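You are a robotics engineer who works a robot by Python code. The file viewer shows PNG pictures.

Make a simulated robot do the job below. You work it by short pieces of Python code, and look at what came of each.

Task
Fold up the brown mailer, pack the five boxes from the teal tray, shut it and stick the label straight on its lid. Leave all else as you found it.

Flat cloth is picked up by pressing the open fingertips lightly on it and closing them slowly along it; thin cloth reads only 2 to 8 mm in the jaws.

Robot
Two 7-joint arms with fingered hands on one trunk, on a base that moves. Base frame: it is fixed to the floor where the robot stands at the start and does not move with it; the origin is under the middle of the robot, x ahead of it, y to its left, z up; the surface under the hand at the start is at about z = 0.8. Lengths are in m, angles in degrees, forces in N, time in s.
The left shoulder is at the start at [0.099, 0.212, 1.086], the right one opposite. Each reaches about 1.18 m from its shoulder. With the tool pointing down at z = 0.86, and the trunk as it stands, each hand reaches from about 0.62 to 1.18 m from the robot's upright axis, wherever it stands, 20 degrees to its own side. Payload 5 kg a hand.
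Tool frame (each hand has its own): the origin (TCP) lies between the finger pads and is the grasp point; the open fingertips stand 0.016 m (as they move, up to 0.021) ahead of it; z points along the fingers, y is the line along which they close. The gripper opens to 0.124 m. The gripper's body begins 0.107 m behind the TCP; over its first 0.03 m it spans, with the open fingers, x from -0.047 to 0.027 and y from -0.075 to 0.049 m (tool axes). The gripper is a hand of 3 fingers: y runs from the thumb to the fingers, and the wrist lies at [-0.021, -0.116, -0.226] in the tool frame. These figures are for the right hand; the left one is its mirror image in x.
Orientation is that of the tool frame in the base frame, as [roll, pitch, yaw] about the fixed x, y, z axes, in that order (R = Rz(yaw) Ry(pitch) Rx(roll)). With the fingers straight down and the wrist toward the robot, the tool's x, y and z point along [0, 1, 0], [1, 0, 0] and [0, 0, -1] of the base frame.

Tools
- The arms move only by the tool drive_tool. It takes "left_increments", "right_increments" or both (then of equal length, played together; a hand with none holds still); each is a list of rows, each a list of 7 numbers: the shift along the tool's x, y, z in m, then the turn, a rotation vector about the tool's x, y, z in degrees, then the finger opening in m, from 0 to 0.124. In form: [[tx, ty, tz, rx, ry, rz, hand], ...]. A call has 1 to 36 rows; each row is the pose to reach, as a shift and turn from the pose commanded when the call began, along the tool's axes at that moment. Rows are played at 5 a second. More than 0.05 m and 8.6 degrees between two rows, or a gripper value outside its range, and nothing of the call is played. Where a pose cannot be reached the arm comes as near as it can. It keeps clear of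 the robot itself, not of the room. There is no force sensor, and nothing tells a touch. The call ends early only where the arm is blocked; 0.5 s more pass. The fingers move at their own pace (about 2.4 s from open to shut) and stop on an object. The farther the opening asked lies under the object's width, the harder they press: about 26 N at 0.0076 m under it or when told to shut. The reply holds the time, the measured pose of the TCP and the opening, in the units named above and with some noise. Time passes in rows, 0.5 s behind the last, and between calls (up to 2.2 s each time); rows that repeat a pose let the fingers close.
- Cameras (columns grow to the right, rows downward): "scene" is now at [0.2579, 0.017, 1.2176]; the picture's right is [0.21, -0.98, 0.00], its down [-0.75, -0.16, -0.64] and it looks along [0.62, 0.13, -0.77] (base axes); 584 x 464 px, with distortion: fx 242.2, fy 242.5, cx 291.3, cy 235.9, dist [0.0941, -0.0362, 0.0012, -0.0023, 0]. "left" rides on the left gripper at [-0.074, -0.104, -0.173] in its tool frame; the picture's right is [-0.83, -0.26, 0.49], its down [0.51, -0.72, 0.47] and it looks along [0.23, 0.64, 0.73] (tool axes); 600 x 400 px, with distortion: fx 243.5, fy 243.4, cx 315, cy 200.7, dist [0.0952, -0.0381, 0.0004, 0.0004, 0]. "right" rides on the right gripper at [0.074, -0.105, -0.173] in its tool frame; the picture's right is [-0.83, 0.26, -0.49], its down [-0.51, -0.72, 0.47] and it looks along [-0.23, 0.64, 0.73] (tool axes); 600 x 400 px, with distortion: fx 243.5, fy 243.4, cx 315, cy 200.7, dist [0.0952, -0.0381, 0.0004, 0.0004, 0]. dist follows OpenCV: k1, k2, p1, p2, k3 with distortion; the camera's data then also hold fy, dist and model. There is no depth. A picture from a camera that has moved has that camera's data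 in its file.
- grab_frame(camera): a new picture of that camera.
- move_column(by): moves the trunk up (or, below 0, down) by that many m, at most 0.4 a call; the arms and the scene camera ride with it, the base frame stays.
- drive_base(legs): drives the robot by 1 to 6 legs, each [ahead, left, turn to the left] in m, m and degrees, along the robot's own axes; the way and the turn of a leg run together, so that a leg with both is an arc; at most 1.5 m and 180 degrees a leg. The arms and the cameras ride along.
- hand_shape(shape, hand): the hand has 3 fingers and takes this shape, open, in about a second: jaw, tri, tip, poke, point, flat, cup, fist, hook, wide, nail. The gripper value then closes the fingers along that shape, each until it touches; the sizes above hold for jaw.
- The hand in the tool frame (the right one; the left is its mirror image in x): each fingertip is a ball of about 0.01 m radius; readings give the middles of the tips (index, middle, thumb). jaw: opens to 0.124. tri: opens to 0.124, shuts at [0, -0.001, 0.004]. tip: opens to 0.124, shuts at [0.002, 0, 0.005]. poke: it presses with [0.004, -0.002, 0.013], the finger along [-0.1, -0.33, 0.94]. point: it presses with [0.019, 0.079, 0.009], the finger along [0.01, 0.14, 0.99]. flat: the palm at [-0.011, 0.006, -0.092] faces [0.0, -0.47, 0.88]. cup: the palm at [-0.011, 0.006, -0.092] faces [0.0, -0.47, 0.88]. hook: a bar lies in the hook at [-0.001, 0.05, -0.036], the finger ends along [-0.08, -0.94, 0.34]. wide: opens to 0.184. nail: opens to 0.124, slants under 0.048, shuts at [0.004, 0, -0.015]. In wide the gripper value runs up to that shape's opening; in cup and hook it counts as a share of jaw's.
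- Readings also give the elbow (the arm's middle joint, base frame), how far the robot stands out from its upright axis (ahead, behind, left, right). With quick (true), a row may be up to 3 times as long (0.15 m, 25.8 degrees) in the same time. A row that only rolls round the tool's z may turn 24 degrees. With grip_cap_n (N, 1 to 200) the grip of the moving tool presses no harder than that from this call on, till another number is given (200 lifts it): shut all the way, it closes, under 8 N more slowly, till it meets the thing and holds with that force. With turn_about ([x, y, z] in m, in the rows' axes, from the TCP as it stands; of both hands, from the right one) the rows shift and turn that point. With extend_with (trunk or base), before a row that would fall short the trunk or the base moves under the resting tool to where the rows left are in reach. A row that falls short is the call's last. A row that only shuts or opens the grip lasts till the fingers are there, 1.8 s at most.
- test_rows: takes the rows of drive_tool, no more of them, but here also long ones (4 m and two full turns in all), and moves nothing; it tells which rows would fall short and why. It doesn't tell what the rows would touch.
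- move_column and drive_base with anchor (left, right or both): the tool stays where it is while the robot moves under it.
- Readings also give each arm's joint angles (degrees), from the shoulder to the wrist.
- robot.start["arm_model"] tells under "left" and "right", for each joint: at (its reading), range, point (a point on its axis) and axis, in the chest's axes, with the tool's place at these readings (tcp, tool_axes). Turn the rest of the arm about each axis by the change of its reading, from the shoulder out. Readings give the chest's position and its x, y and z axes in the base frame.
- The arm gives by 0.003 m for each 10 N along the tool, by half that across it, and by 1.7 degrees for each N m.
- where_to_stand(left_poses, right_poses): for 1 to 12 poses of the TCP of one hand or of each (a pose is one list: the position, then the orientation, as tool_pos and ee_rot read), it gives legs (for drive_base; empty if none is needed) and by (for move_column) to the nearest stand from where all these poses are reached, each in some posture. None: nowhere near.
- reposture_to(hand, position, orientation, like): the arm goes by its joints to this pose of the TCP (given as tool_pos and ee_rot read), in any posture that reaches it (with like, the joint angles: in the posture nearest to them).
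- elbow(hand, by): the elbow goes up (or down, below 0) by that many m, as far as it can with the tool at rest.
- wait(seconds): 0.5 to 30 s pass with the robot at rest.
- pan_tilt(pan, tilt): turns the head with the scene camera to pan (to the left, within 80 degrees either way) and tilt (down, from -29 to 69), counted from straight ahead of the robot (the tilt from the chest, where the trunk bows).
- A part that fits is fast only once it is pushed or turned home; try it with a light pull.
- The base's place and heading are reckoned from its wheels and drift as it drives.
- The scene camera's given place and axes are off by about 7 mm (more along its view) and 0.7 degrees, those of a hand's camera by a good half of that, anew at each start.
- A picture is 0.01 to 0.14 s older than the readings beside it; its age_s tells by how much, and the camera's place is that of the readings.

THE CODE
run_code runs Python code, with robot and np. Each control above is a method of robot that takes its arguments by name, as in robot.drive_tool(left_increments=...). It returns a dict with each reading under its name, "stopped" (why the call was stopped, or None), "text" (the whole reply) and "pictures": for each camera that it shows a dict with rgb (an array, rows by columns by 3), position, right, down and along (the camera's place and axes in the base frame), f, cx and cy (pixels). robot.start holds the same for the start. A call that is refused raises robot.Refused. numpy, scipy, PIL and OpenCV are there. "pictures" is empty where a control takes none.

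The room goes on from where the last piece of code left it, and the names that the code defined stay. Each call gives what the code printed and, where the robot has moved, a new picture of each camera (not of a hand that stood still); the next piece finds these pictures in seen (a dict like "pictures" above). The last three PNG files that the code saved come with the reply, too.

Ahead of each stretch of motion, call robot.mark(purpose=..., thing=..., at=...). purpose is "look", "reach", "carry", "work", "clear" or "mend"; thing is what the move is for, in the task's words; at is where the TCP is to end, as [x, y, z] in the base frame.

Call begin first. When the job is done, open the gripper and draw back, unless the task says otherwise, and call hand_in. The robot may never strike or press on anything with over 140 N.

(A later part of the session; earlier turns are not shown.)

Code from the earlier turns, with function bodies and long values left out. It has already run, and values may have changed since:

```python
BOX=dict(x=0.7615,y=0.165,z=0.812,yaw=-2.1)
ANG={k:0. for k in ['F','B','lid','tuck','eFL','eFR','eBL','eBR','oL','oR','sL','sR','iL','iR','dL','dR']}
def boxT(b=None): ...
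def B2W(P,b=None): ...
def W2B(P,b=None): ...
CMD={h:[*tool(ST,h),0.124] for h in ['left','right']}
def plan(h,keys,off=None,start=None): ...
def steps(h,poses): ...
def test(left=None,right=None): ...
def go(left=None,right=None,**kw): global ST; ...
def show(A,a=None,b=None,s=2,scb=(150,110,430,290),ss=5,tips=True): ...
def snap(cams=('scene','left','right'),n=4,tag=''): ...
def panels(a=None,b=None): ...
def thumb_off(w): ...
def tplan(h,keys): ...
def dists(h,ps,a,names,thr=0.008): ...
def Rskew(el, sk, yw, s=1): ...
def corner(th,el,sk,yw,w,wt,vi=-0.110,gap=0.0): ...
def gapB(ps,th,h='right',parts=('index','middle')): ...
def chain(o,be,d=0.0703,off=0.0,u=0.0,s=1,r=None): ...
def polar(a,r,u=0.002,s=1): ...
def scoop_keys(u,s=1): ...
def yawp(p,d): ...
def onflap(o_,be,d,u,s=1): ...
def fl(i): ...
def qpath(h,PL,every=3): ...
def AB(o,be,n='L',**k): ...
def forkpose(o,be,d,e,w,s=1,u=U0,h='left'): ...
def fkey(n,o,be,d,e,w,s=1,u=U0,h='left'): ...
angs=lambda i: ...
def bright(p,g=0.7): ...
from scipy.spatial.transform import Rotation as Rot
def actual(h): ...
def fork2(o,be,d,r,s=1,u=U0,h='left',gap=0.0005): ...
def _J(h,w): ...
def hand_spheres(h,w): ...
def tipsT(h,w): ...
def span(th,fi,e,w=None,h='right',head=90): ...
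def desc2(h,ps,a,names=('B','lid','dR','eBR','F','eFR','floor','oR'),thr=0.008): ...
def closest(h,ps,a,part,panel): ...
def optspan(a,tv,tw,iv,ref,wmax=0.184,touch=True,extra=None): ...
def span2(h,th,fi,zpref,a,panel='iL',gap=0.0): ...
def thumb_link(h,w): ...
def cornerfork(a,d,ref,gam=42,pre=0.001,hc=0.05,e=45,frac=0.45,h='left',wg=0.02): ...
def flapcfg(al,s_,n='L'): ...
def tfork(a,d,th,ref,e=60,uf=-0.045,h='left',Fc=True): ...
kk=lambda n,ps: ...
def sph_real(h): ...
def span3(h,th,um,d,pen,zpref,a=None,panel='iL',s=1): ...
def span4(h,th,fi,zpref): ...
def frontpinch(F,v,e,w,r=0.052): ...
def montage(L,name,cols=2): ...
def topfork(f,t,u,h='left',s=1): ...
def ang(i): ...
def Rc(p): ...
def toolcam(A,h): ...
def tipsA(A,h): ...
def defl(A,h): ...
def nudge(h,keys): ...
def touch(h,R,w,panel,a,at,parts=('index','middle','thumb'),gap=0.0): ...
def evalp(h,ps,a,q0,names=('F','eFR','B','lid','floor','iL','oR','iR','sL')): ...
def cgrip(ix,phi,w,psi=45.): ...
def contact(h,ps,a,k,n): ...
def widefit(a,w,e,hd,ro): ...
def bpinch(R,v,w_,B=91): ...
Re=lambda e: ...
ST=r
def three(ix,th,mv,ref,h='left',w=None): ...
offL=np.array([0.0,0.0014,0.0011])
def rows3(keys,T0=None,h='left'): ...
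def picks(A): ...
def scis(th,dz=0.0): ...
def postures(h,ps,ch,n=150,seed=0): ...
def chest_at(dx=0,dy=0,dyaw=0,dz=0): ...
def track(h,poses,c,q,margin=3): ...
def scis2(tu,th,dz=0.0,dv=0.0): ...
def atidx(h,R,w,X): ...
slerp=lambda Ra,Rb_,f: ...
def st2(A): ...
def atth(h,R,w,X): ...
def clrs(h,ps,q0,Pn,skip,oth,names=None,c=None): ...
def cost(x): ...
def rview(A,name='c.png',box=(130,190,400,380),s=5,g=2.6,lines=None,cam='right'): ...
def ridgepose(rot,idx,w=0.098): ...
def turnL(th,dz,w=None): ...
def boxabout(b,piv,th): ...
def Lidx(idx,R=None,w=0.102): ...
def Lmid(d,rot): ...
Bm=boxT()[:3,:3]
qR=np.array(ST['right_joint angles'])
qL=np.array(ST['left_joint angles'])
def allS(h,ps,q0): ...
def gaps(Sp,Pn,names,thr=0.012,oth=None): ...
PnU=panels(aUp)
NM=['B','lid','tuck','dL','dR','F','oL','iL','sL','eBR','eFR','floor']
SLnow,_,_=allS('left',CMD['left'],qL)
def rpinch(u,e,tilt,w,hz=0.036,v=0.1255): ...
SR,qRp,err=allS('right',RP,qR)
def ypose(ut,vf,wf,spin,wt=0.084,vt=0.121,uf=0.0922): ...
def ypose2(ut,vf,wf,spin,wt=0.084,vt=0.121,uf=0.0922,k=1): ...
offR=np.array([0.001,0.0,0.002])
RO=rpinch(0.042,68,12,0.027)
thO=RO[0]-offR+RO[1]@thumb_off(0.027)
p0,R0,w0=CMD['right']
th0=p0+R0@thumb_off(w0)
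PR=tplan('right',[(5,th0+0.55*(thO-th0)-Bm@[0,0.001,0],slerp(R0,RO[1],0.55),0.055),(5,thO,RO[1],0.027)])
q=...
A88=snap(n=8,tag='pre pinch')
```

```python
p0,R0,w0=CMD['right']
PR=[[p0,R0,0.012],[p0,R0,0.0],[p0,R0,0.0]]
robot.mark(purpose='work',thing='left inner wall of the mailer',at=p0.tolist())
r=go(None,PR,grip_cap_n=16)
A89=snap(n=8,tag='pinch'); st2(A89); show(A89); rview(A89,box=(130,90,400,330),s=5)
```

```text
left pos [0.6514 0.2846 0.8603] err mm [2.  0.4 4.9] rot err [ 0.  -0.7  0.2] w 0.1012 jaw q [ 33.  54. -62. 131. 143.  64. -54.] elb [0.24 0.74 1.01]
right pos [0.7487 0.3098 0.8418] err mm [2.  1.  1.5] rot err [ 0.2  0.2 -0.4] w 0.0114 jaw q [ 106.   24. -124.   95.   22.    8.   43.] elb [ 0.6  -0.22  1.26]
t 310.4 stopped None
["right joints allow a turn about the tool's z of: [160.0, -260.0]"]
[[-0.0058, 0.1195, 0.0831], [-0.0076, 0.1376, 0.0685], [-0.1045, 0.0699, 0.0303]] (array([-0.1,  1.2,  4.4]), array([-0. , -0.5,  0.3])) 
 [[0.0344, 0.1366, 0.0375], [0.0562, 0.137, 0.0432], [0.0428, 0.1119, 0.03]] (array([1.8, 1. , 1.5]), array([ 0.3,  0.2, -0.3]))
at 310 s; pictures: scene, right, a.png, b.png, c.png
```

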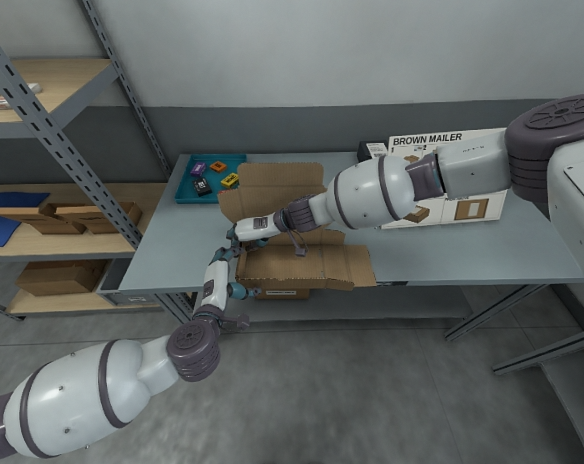

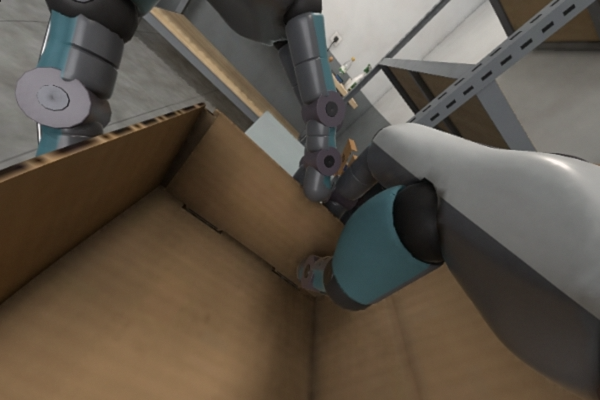

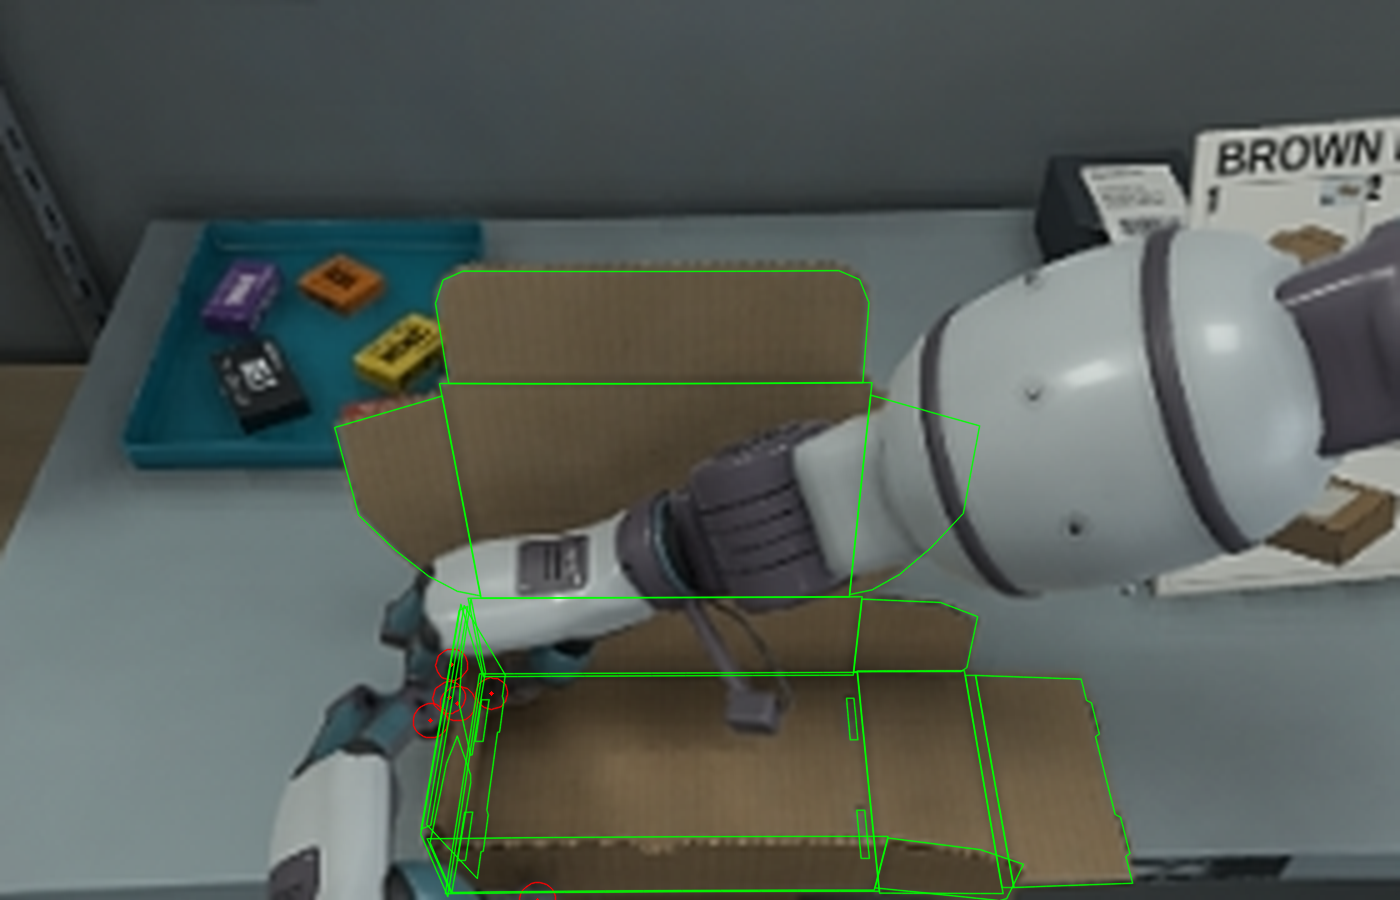

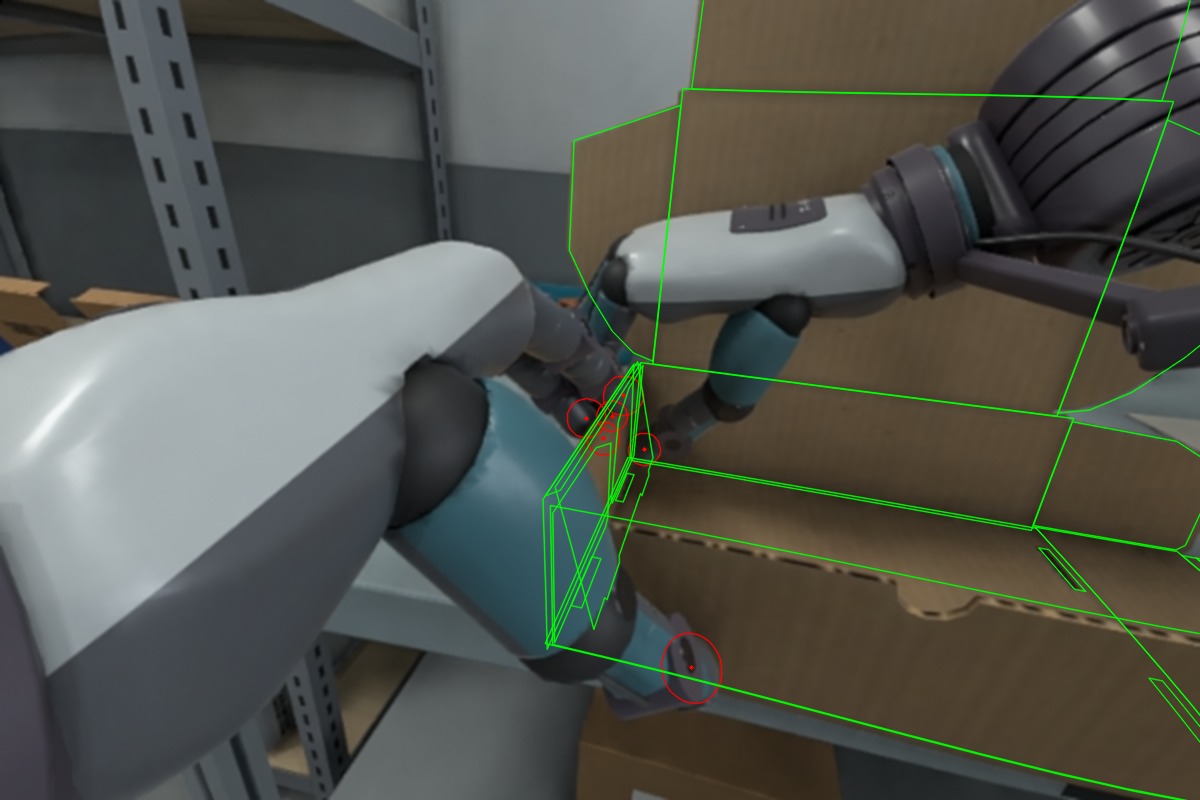

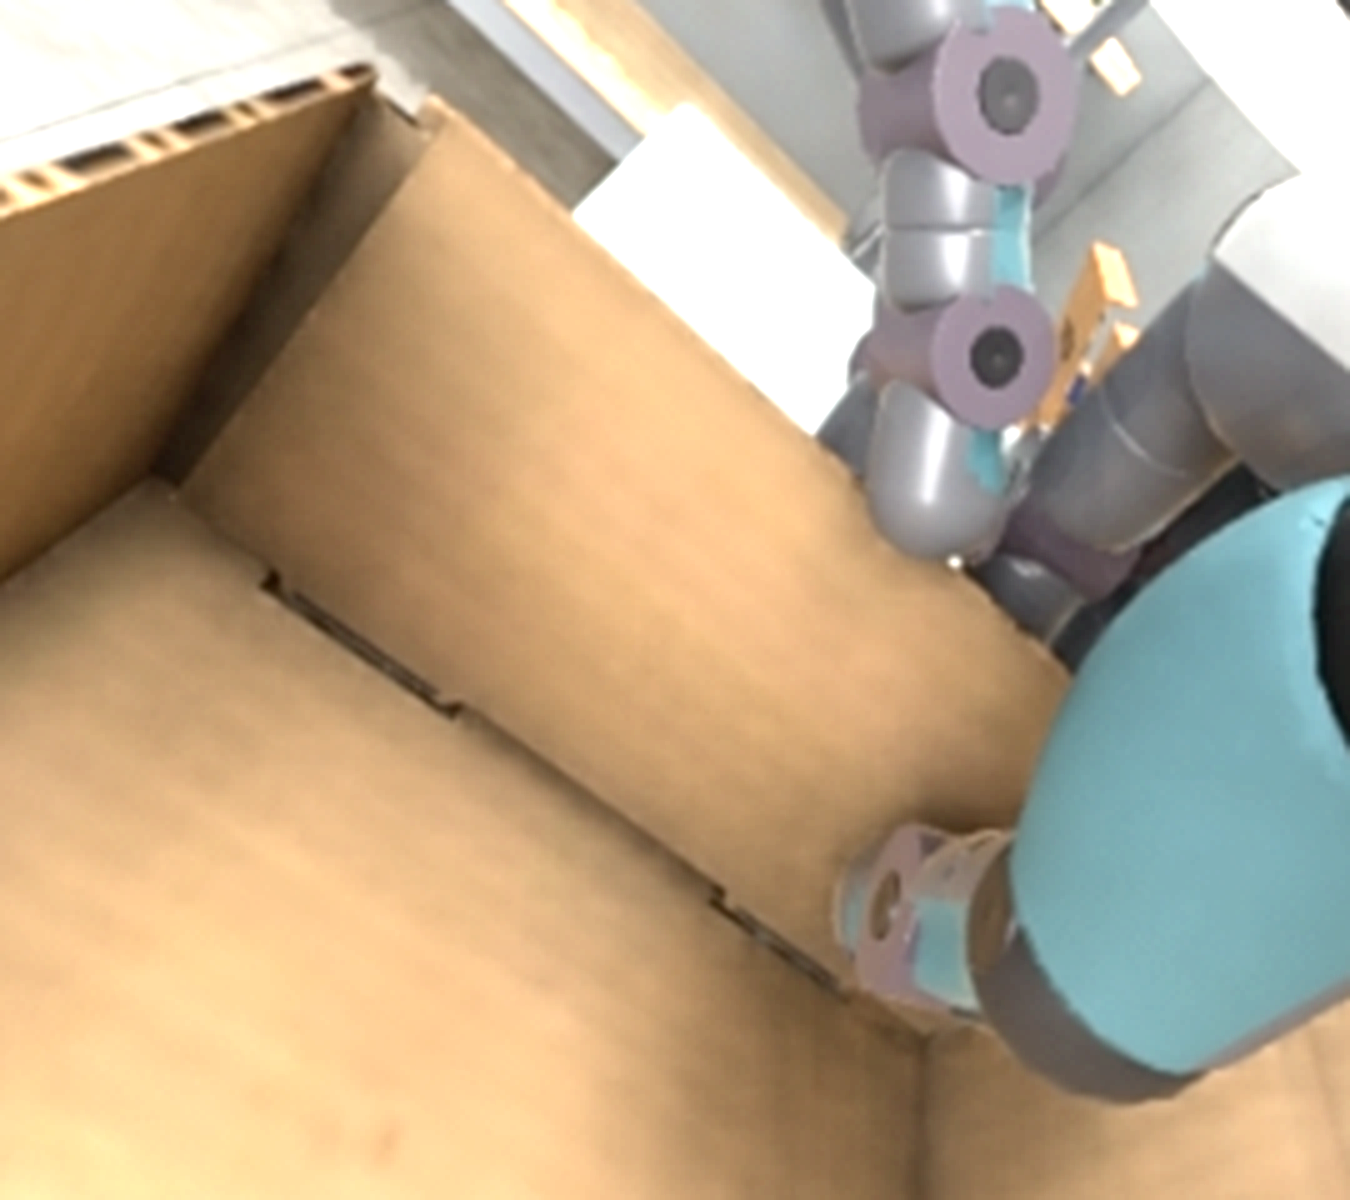

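```python
ANG.update(B=83.5,F=83,oL=90,sL=57,iL=123)
SR,qRp,_=allS('right',[CMD['right'][0]+offR,CMD['right'][1],0.009],np.array(ST['right_joint angles']))
p0,R0,w0=CMD['left']
def Lth(X,R,w): return (B2W(X)-offL,R,w)
PL=tplan('left',[(2,*Lth((-0.106,0.078,0.040),R0,0.098)),(3,*Lth((-0.104,0.110,0.055),R0,0.072)),(4,*Lth((-0.088,0.111,0.055),R0,0.066))])
def chk(h,P,q,oth=None,Pn=None,names=None,thr=0.008,off=None):
    off=(offL if h=='left' else offR) if off is None else off
    for ps in P:
        Sp,q,err=allS(h,[ps[0]+off,ps[1],ps[2]],q); print(q.round(0),round(err,3),W2B(tipsT(h,ps[2])@ps[1].T+ps[0]+off).round(3).tolist(),gaps(Sp,Pn or panels(),names or NM,thr=thr,oth=oth))
    return q
q=chk('left',PL,np.array(ST['left_joint angles']),SR)
```

```text
[ 33.  55. -62. 132. 144.  64. -55.] 0.0 [[-0.007, 0.122, 0.085], [-0.011, 0.141, 0.07], [-0.105, 0.073, 0.034]] {'in-oL': 4, 'in-iL': -2, 'in-sL': -2, 'mi-oL': 0, 'mi-iL': 6, 'mi-sL': 0, 'th-F': 7}
[ 33.  56. -61. 133. 144.  64. -54.] 0.0 [[-0.01, 0.125, 0.09], [-0.014, 0.144, 0.075], [-0.106, 0.078, 0.04]] {'in-oL': 7, 'in-iL': 3, 'in-sL': 3, 'mi-oL': 4, 'mi-sL': 4, 'th-F': 7}
[ 32.  57. -61. 134. 144.  63. -54.] 0.0 [[-0.016, 0.132, 0.094], [-0.019, 0.151, 0.078], [-0.106, 0.089, 0.046]] {'th-F': 6}
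[ 32.  59. -61. 134. 144.  63. -53.] 0.0 [[-0.024, 0.141, 0.096], [-0.028, 0.16, 0.08], [-0.105, 0.103, 0.052]] {'th-F': 5}
[ 32.  60. -60. 135. 144.  63. -52.] 0.0 [[-0.029, 0.145, 0.095], [-0.033, 0.164, 0.08], [-0.104, 0.11, 0.055]] {'th-F': 3}
[ 32.  60. -60. 135. 144.  62. -52.] 0.0 [[-0.029, 0.145, 0.095], [-0.032, 0.164, 0.079], [-0.102, 0.11, 0.055]] {'th-F': 1}
[ 32.  60. -60. 134. 144.  62. -52.] 0.0 [[-0.027, 0.144, 0.094], [-0.03, 0.163, 0.079], [-0.098, 0.111, 0.055]] {'th-F': -2}
[ 32.  60. -60. 134. 145.  62. -52.] 0.0 [[-0.023, 0.144, 0.093], [-0.027, 0.163, 0.078], [-0.094, 0.111, 0.055]] {'th-F': -7, 'th-iL': 8}
[ 33.  60. -60. 133. 145.  62. -53.] 0.0 [[-0.018, 0.144, 0.093], [-0.021, 0.163, 0.078], [-0.088, 0.111, 0.055]] {'th-F': -11, 'th-oL': 7, 'th-iL': 4}
at 310 s; pictures: none, as the robot has not moved
```

```python
PL=tplan('left',[(2,*Lth((-0.106,0.078,0.040),R0,0.098)),(3,*Lth((-0.105,0.110,0.055),R0,0.072)),(4,*Lth((-0.0895,0.111,0.055),R0,0.066))])
robot.mark(purpose='work',thing='front wall of the mailer',at=PL[-1][0].tolist())
r=go(PL)
A90=snap(n=8,tag='front in'); st2(A90); show(A90); rview(A90,box=(130,90,400,330),s=5)
```

```text
left pos [0.6478 0.3173 0.8782] err mm [-1.3  0.7  2. ] rot err [-0.3  0.4 -0.2] w 0.0691 jaw q [ 32.  60. -60. 134. 146.  62. -53.] elb [0.23 0.77 1.05]
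right pos [0.7511 0.3113 0.8421] err mm [4.4 2.5 1.8] rot err [ 0.1  0.2 -0.5] w 0.0073 jaw q [ 107.   24. -124.   95.   22.    8.   43.] elb [ 0.6  -0.22  1.26]
t 313.1 stopped None
["left joints allow a turn about the tool's z of: [310.0, -30.0]"]
[[-0.021, 0.1431, 0.0927], [-0.0245, 0.1625, 0.0787], [-0.0967, 0.1092, 0.0548]] (array([-2.3,  0.9,  1.2]), array([-0.3,  0.4, -0.2])) 
 [[0.0369, 0.1371, 0.0374], [0.0597, 0.1376, 0.044], [0.047, 0.1143, 0.0315]] (array([4.7, 1.3, 2.2]), array([ 0.2,  0.1, -0.5]))
at 313 s; pictures: scene, right, left, a.png, b.png, c.png
```

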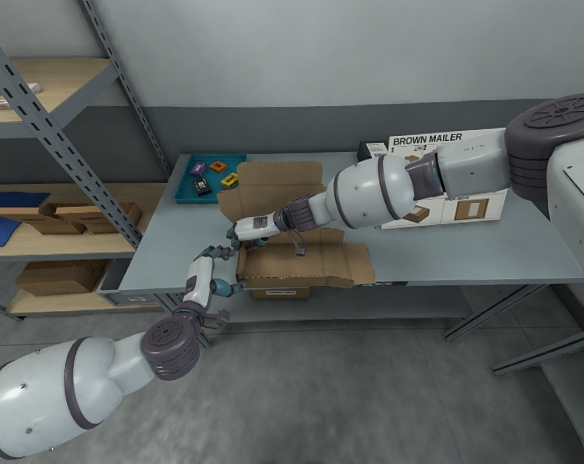

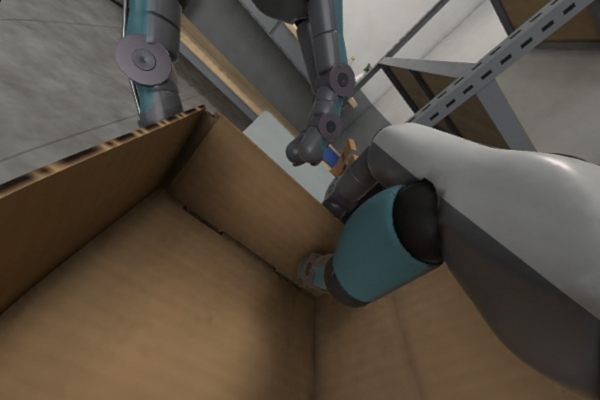

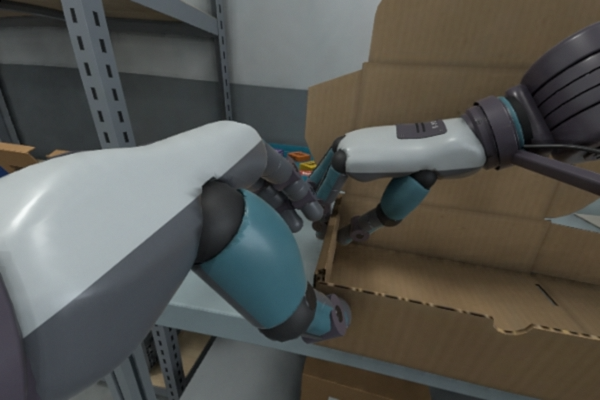

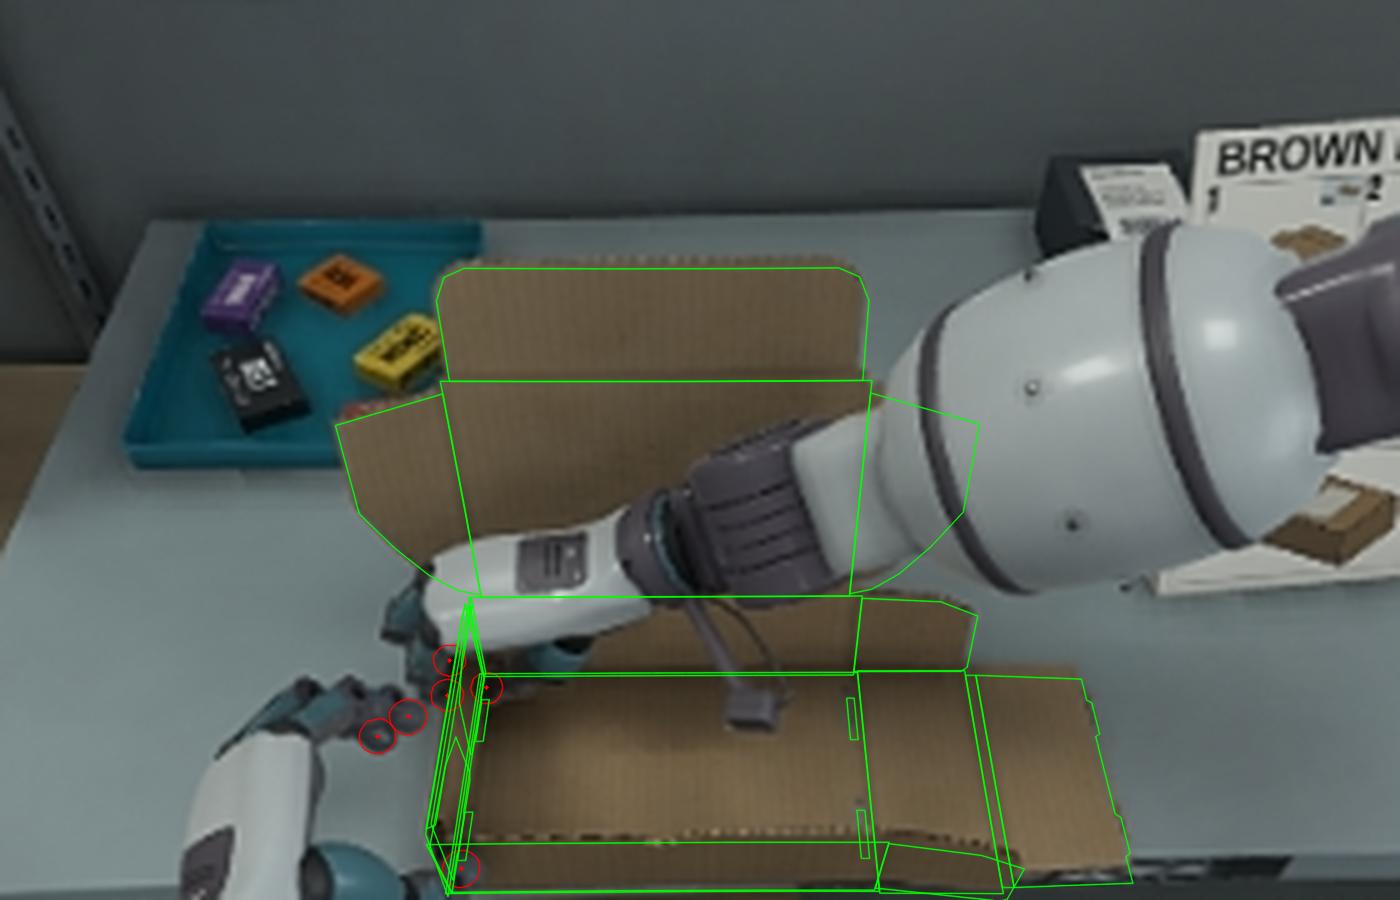

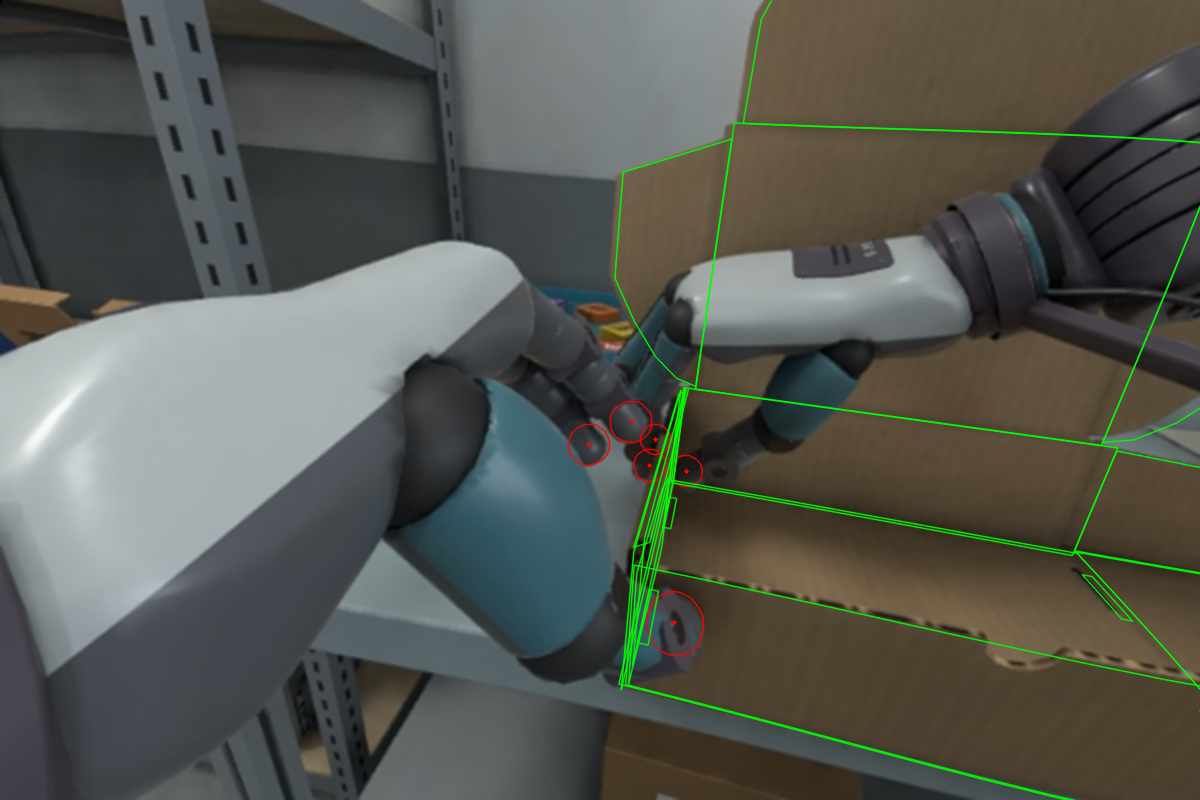

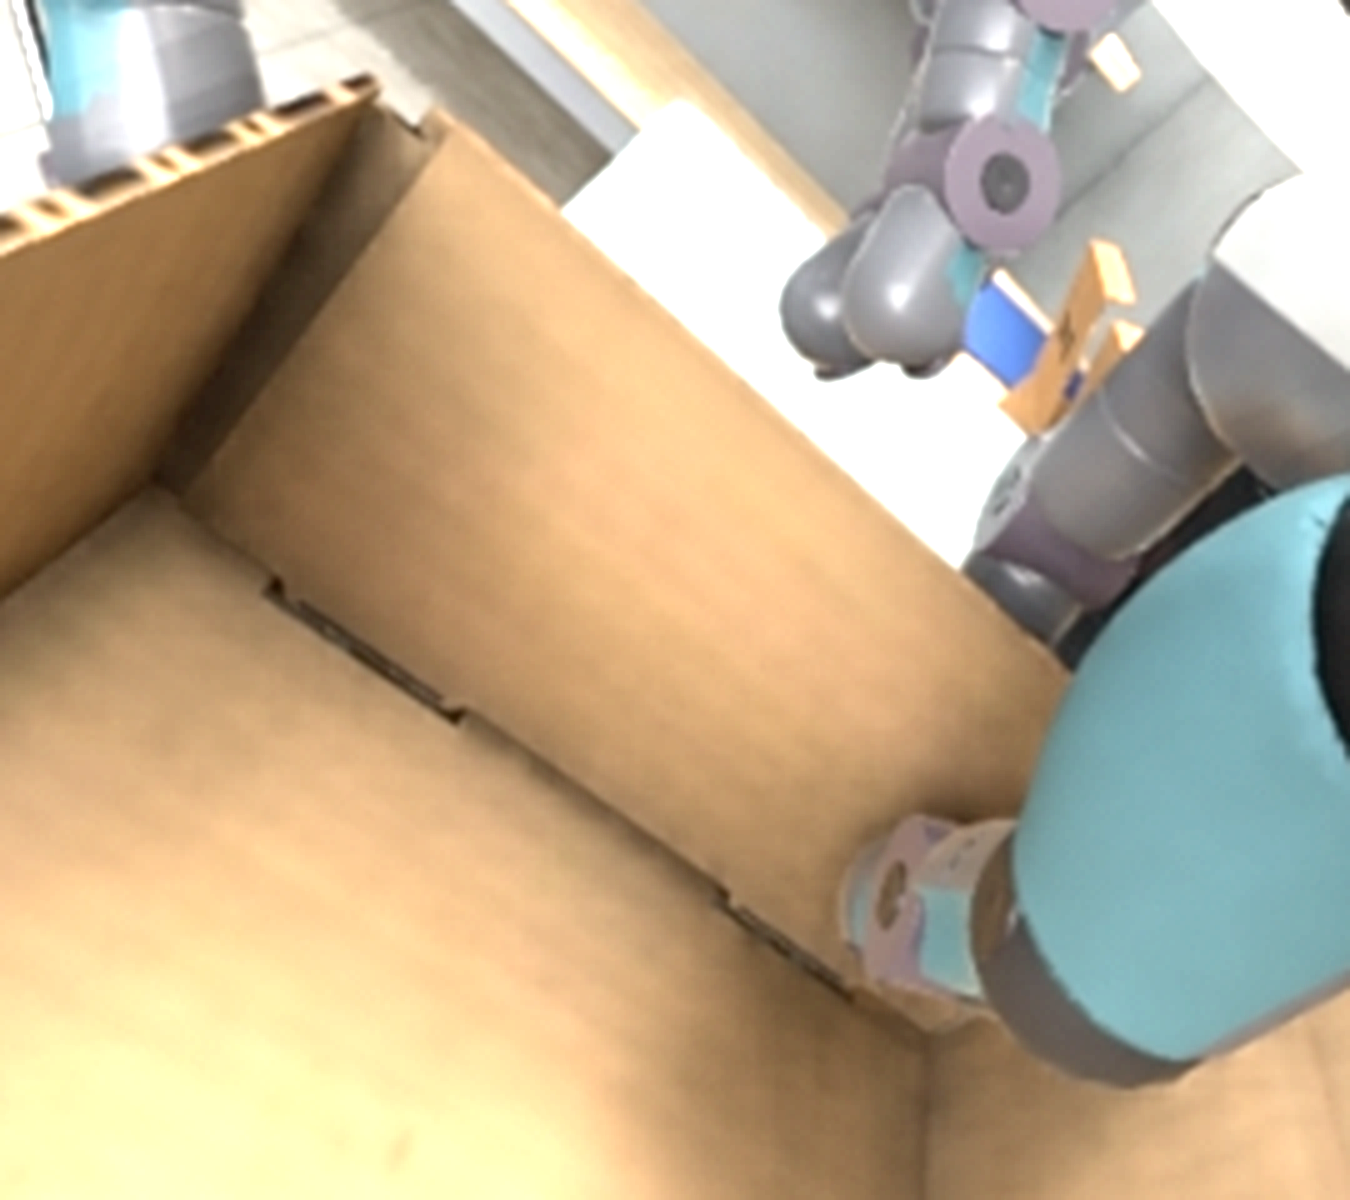

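```python
PL=nudge('left',[(4,(0.007,0.001,0.0))])
robot.mark(purpose='work',thing='front wall of the mailer',at=PL[-1][0].tolist())
r=go(PL)
A91=snap(n=8,tag='front in 2'); st2(A91); show(A91); rview(A91,box=(130,90,400,330),s=5)
```

```text
left pos [0.6551 0.3171 0.8764] err mm [-1.  -0.4  0.2] rot err [-0.3  0.6 -0.3] w 0.0673 jaw q [ 33.  60. -60. 133. 147.  61. -53.] elb [0.23 0.77 1.05]
right pos [0.7525 0.3102 0.8419] err mm [5.8 1.4 1.6] rot err [ 0.1  0.1 -0.5] w 0.0076 jaw q [ 106.   24. -124.   94.   22.    8.   43.] elb [ 0.6  -0.22  1.26]
t 314.2 stopped None
["left joints allow a turn about the tool's z of: [310.0, -30.0]"]
[[-0.0146, 0.1412, 0.0907], [-0.0181, 0.1606, 0.0766], [-0.0866, 0.1084, 0.0529]] (array([-3. , -2. , -0.7]), array([-0.4,  0.6, -0.3])) 
 [[0.0372, 0.1382, 0.0363], [0.0607, 0.1397, 0.0417], [0.0487, 0.1145, 0.0311]] (array([5. , 2.3, 0.4]), array([ 0.1,  0.1, -0.5]))
at 314 s; pictures: scene, left, a.png, b.png, c.png
```

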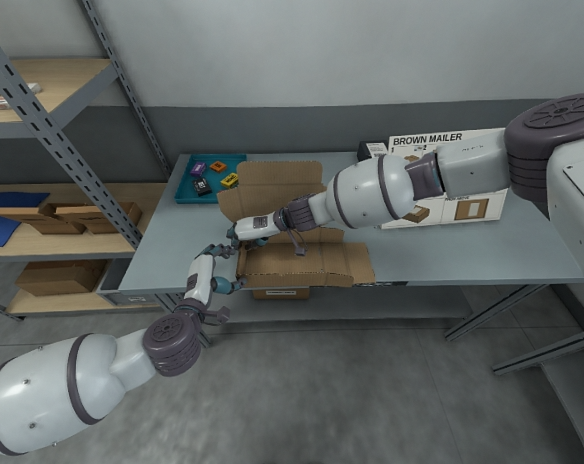

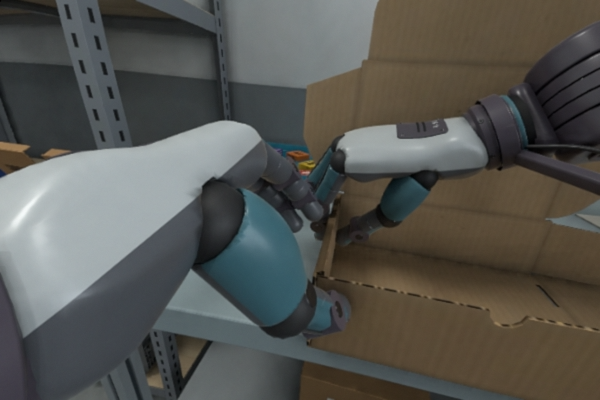

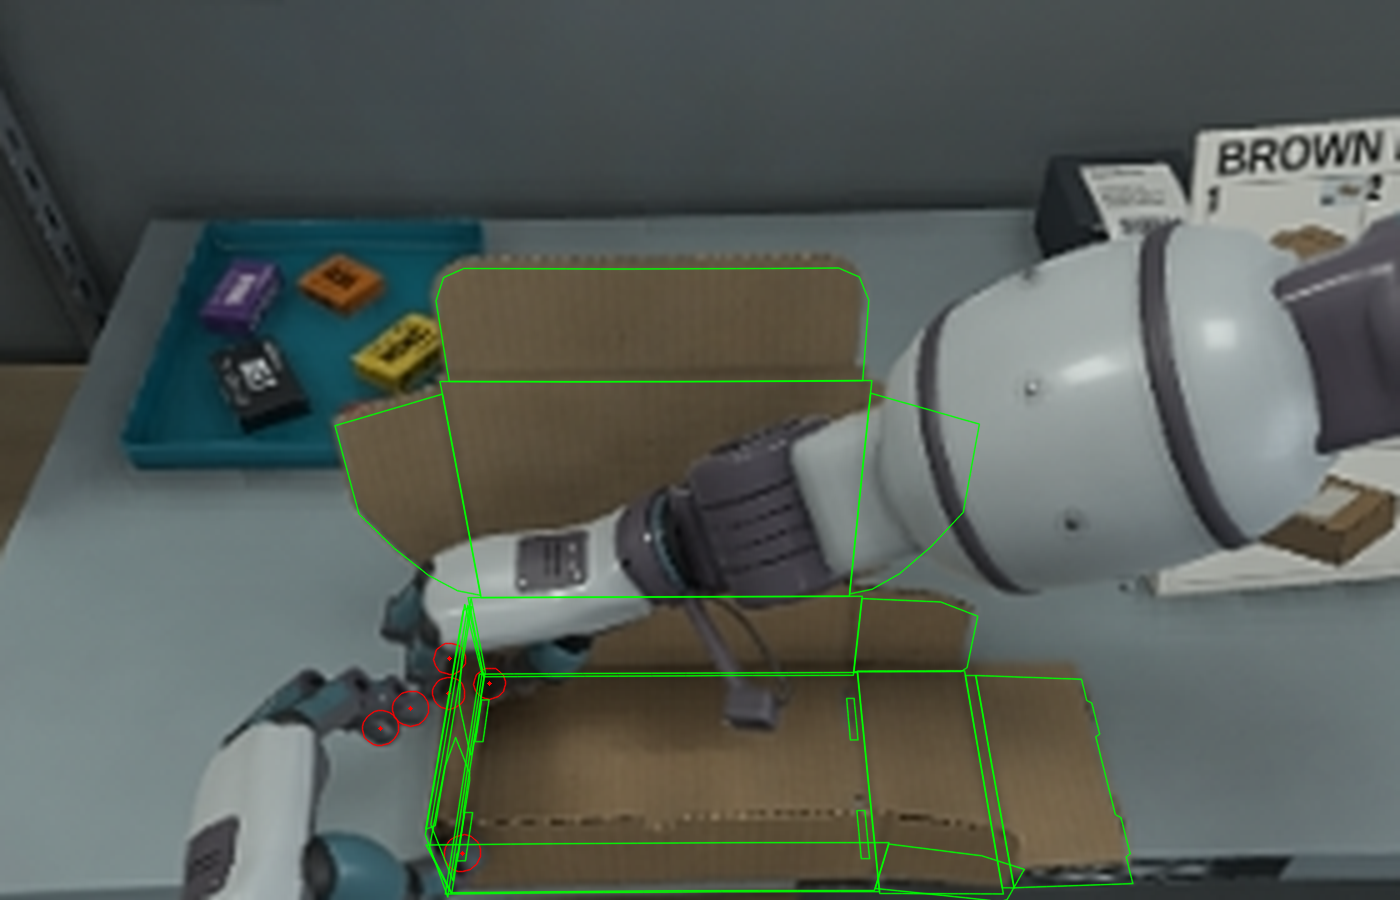

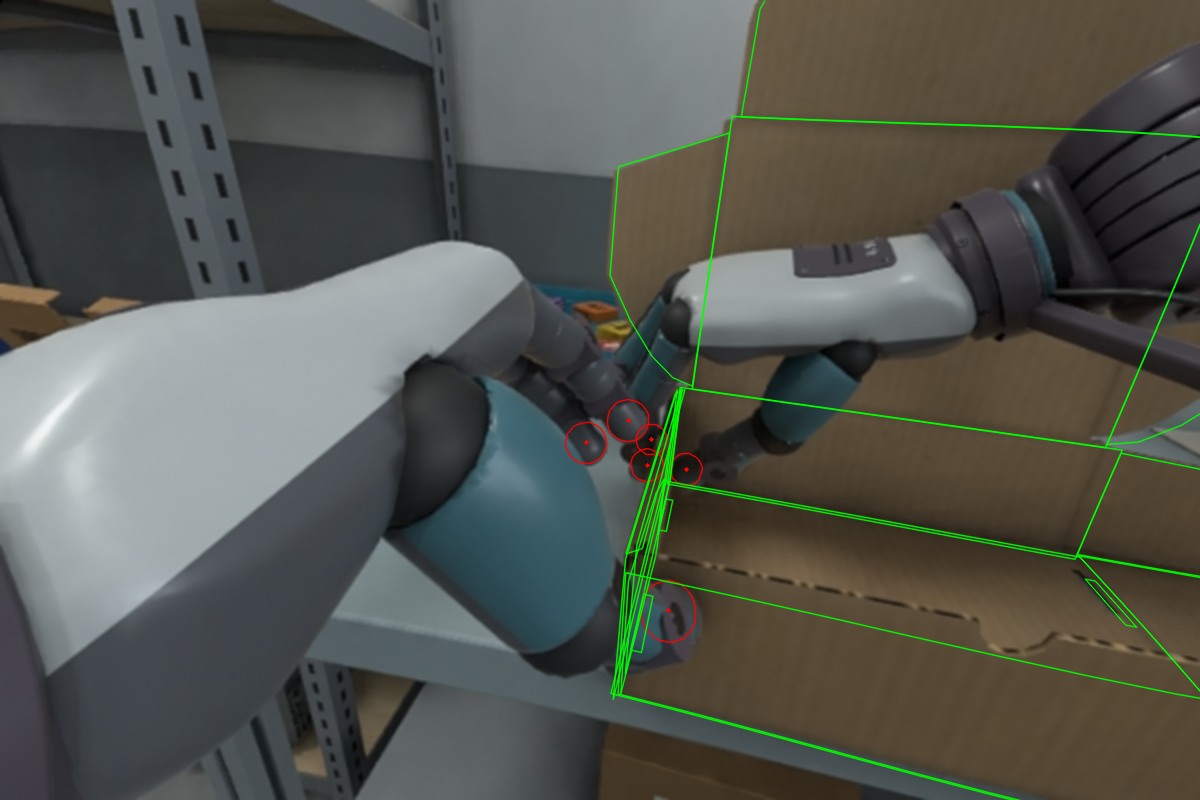

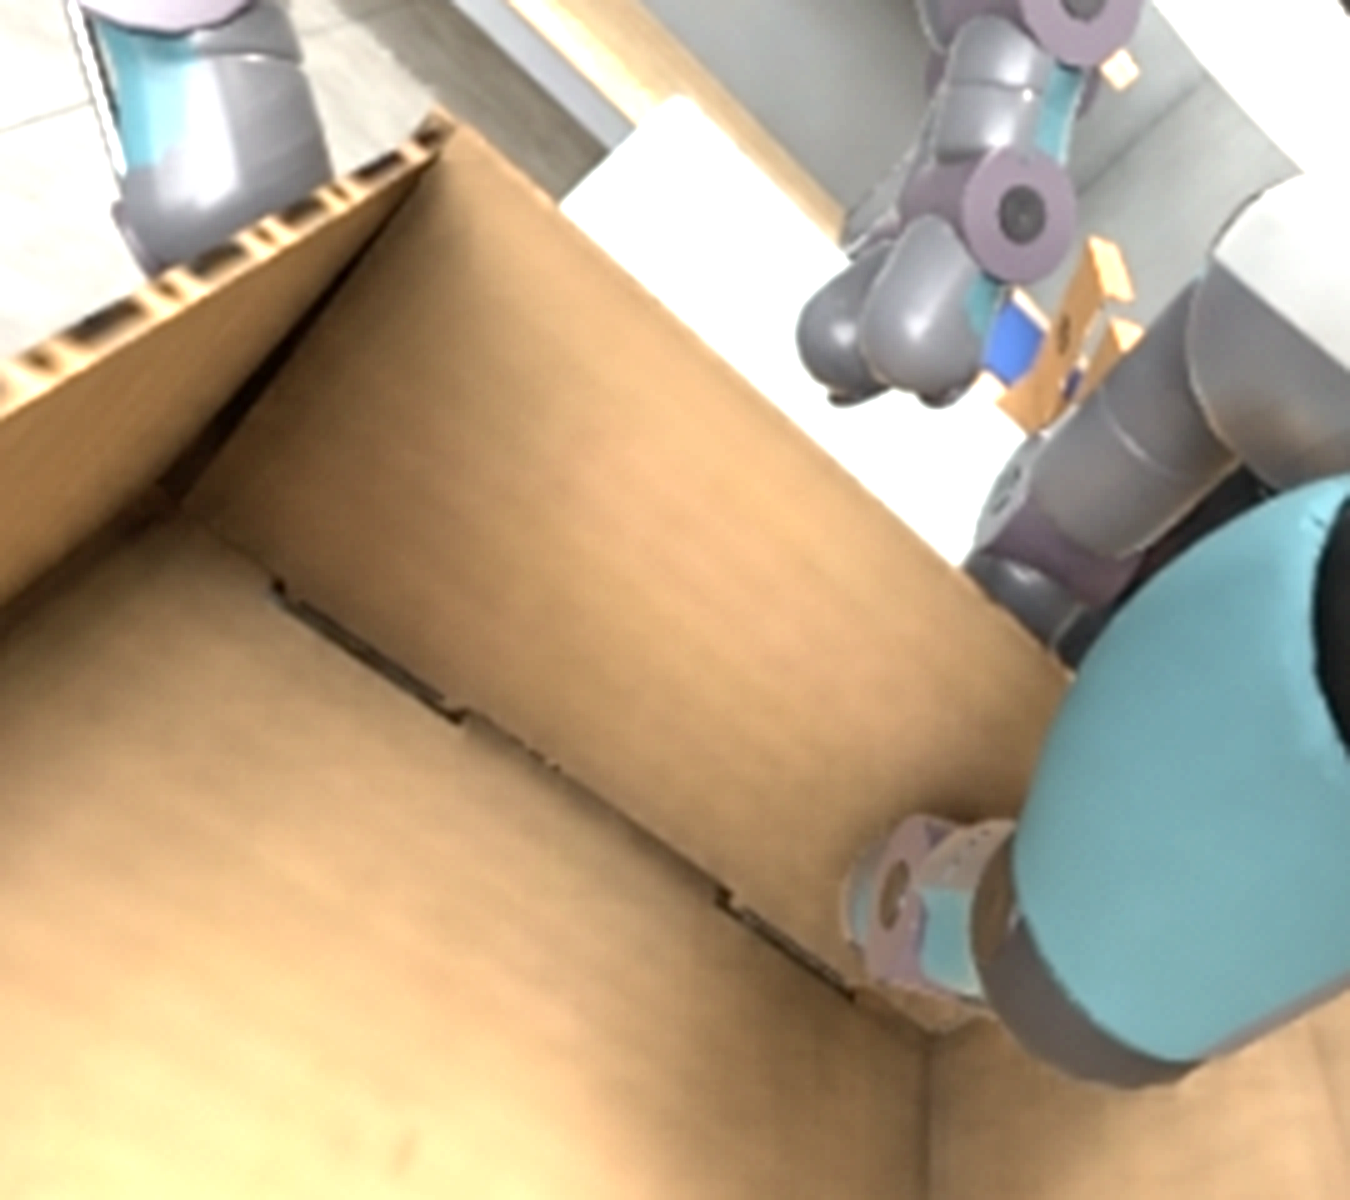

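```python
ANG.update(F=90); BOX.update(x=0.7078,y=0.186); Bm=boxT()[:3,:3]
SR,qRp,_=allS('right',[CMD['right'][0]+offR+[0.002,0,0],CMD['right'][1],0.009],np.array(ST['right_joint angles']))
p0,R0,w0=CMD['left']
Ya=ypose2(-0.021,0.111,0.045,15,wt=0.094,uf=0.106); print(Ya[2])
sh=lambda ps,d,w=None:[ps[0]+Bm@np.array(d,float),ps[1],ps[2] if w is None else w]
K=[(2,p0+Bm@[-0.016,0.010,0.004],R0,w0),(4,B2W((-0.045,0.20,0.085))-offL,slerp(R0,Ya[1],0.4),0.08),(5,*kk(0,sh(Ya,(-0.005,0.08,0.003)))[1:]),(5,*kk(0,Ya)[1:])]
PLy=plan('left',K); print(steps('left',PLy))
q=chk('left',PLy,np.array(ST['left_joint angles']),SR,thr=0.01)
test(PLy)
```

```text
0.11595275218173069
(np.float64(0.023342983975065817), np.float64(9.883446264852417))
[ 32.  60. -60. 134. 145.  62. -52.] 0.0 [[-0.025, 0.147, 0.095], [-0.029, 0.166, 0.08], [-0.096, 0.115, 0.057]] {'th-F': 2, 'th-oL': 7, 'th-iL': 8}
[ 31.  62. -59. 135. 145.  61. -51.] 0.0 [[-0.03, 0.154, 0.097], [-0.034, 0.173, 0.082], [-0.1, 0.121, 0.059]] {'th-F': 7, 'th-oL': 7}
[ 31.  65. -58. 134. 147.  57. -48.] 0.0 [[-0.027, 0.167, 0.098], [-0.03, 0.185, 0.083], [-0.1, 0.134, 0.062]] {'th-F': 8, 'th-oL': 6}
[ 32.  70. -57. 133. 150.  47. -42.] 0.0 [[-0.019, 0.185, 0.098], [-0.022, 0.203, 0.081], [-0.098, 0.153, 0.067]] {}
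[ 33.  74. -55. 130. 154.  35. -36.] 0.0 [[-0.008, 0.201, 0.096], [-0.01, 0.217, 0.078], [-0.095, 0.172, 0.073]] {}
[ 34.  76. -54. 126. 157.  23. -32.] 0.0 [[0.004, 0.207, 0.094], [0.002, 0.222, 0.074], [-0.091, 0.181, 0.078]] {}
[ 39.  75. -57. 121. 161.  12. -30.] 0.0 [[0.023, 0.205, 0.09], [0.019, 0.217, 0.069], [-0.082, 0.184, 0.082]] {}
[ 49.  74. -64. 113. 161.  -1. -23.] 0.0 [[0.049, 0.201, 0.084], [0.045, 0.211, 0.062], [-0.067, 0.188, 0.088]] {}
[ 54.  70. -67. 105. 161. -14. -17.] 0.0 [[0.076, 0.195, 0.078], [0.071, 0.202, 0.055], [-0.049, 0.194, 0.093]] {}
[ 56.  66. -67.  98. 161. -24. -13.] 0.0 [[0.097, 0.189, 0.074], [0.092, 0.195, 0.05], [-0.034, 0.199, 0.096]] {}
[ 57.  65. -67.  95. 161. -28. -12.] 0.0 [[0.106, 0.185, 0.071], [0.101, 0.191, 0.048], [-0.026, 0.201, 0.097]] {}
[ 57.  64. -67.  95. 161. -28. -12.] 0.0 [[0.108, 0.18, 0.071], [0.103, 0.186, 0.047], [-0.024, 0.196, 0.096]] {}
[ 58.  63. -68.  95. 160. -27. -11.] 0.0 [[0.109, 0.168, 0.07], [0.104, 0.173, 0.047], [-0.023, 0.183, 0.096]] {}
[ 58.  62. -69.  96. 159. -25. -10.] 0.0 [[0.11, 0.15, 0.069], [0.105, 0.156, 0.046], [-0.022, 0.166, 0.095]] {}
[ 59.  61. -70.  97. 158. -22.  -9.] 0.0 [[0.111, 0.129, 0.069], [0.106, 0.134, 0.046], [-0.021, 0.144, 0.095]] {'in-B': 10, 'mi-B': 9}
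[ 61.  60. -72.  98. 157. -20.  -8.] 0.0 [[0.111, 0.105, 0.068], [0.106, 0.111, 0.045], [-0.021, 0.121, 0.094]] {'in-B': 10, 'in-lid': 10, 'in-dL': 6, 'mi-B': 8, 'th-iL': 7, 'th-sL': 7, 'th*in': 3}
left 16 rows, max step [0.023 9.883]
every row is in reach
left fingertips at the last pose, as now bent (base frame): [[0.797, 0.292, 0.877], [0.792, 0.297, 0.855], [0.711, 0.302, 0.892]]
at 314 s; pictures: scene
```

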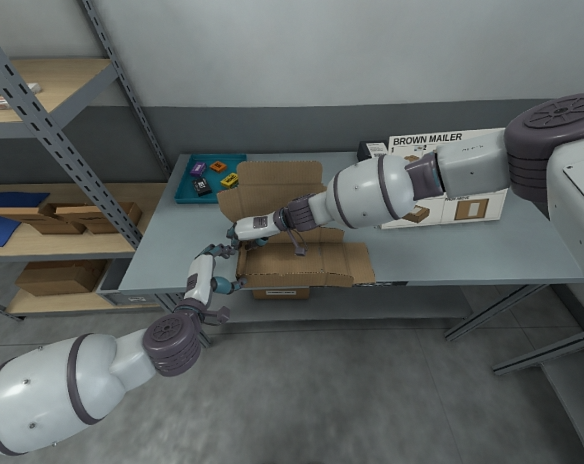

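```python
Ya=ypose2(-0.026,0.111,0.045,15,wt=0.094,uf=0.106); print(Ya[2])
K=[(2,p0+Bm@[-0.016,0.010,0.004],R0,w0),(5,B2W((-0.045,0.20,0.085))-offL,slerp(R0,Ya[1],0.42),0.085),(6,*kk(0,sh(Ya,(-0.003,0.075,0.002)))[1:]),(4,*kk(0,sh(Ya,(0,0.008,0)))[1:]),(2,*kk(0,Ya)[1:])]
PLy=plan('left',K); print(steps('left',PLy))
robot.mark(purpose='reach',thing='back wall of the mailer',at=PLy[-1][0].tolist())
r=go(PLy)
A92=snap(n=8,tag='Y approach'); st2(A92); show(A92)
```

```text
0.12068272886382145
(np.float64(0.021861556602702257), np.float64(7.980409244338839))
left pos [0.7526 0.3018 0.8788] err mm [ 1.8 -0.1 -0.6] rot err [-0.1  0.1 -0.1] w 0.118 jaw q [ 50.  57. -57.  98. 138. -23.   7.] elb [0.31 0.76 1.07]
right pos [0.7498 0.3108 0.8417] err mm [3.1 2.  1.4] rot err [ 0.1  0.2 -0.5] w 0.0078 jaw q [ 107.   24. -124.   95.   22.    8.   43.] elb [ 0.6  -0.22  1.26]
t 318.4 stopped None
["left joints allow a turn about the tool's z of: [170.0, -180.0]"]
[[0.1106, 0.1029, 0.0659], [0.1058, 0.1083, 0.0423], [-0.0269, 0.118, 0.0922]] (array([-0.1, -1.4, -1.7]), array([-0.1,  0.1, -0.1])) 
 [[0.0326, 0.1365, 0.0366], [0.0559, 0.1366, 0.0421], [0.0415, 0.1122, 0.0302]] (array([2.5, 0.8, 0. ]), array([ 0.2,  0.3, -0.3]))
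at 318 s; pictures: scene, right, left, a.png, b.png, c.png
```

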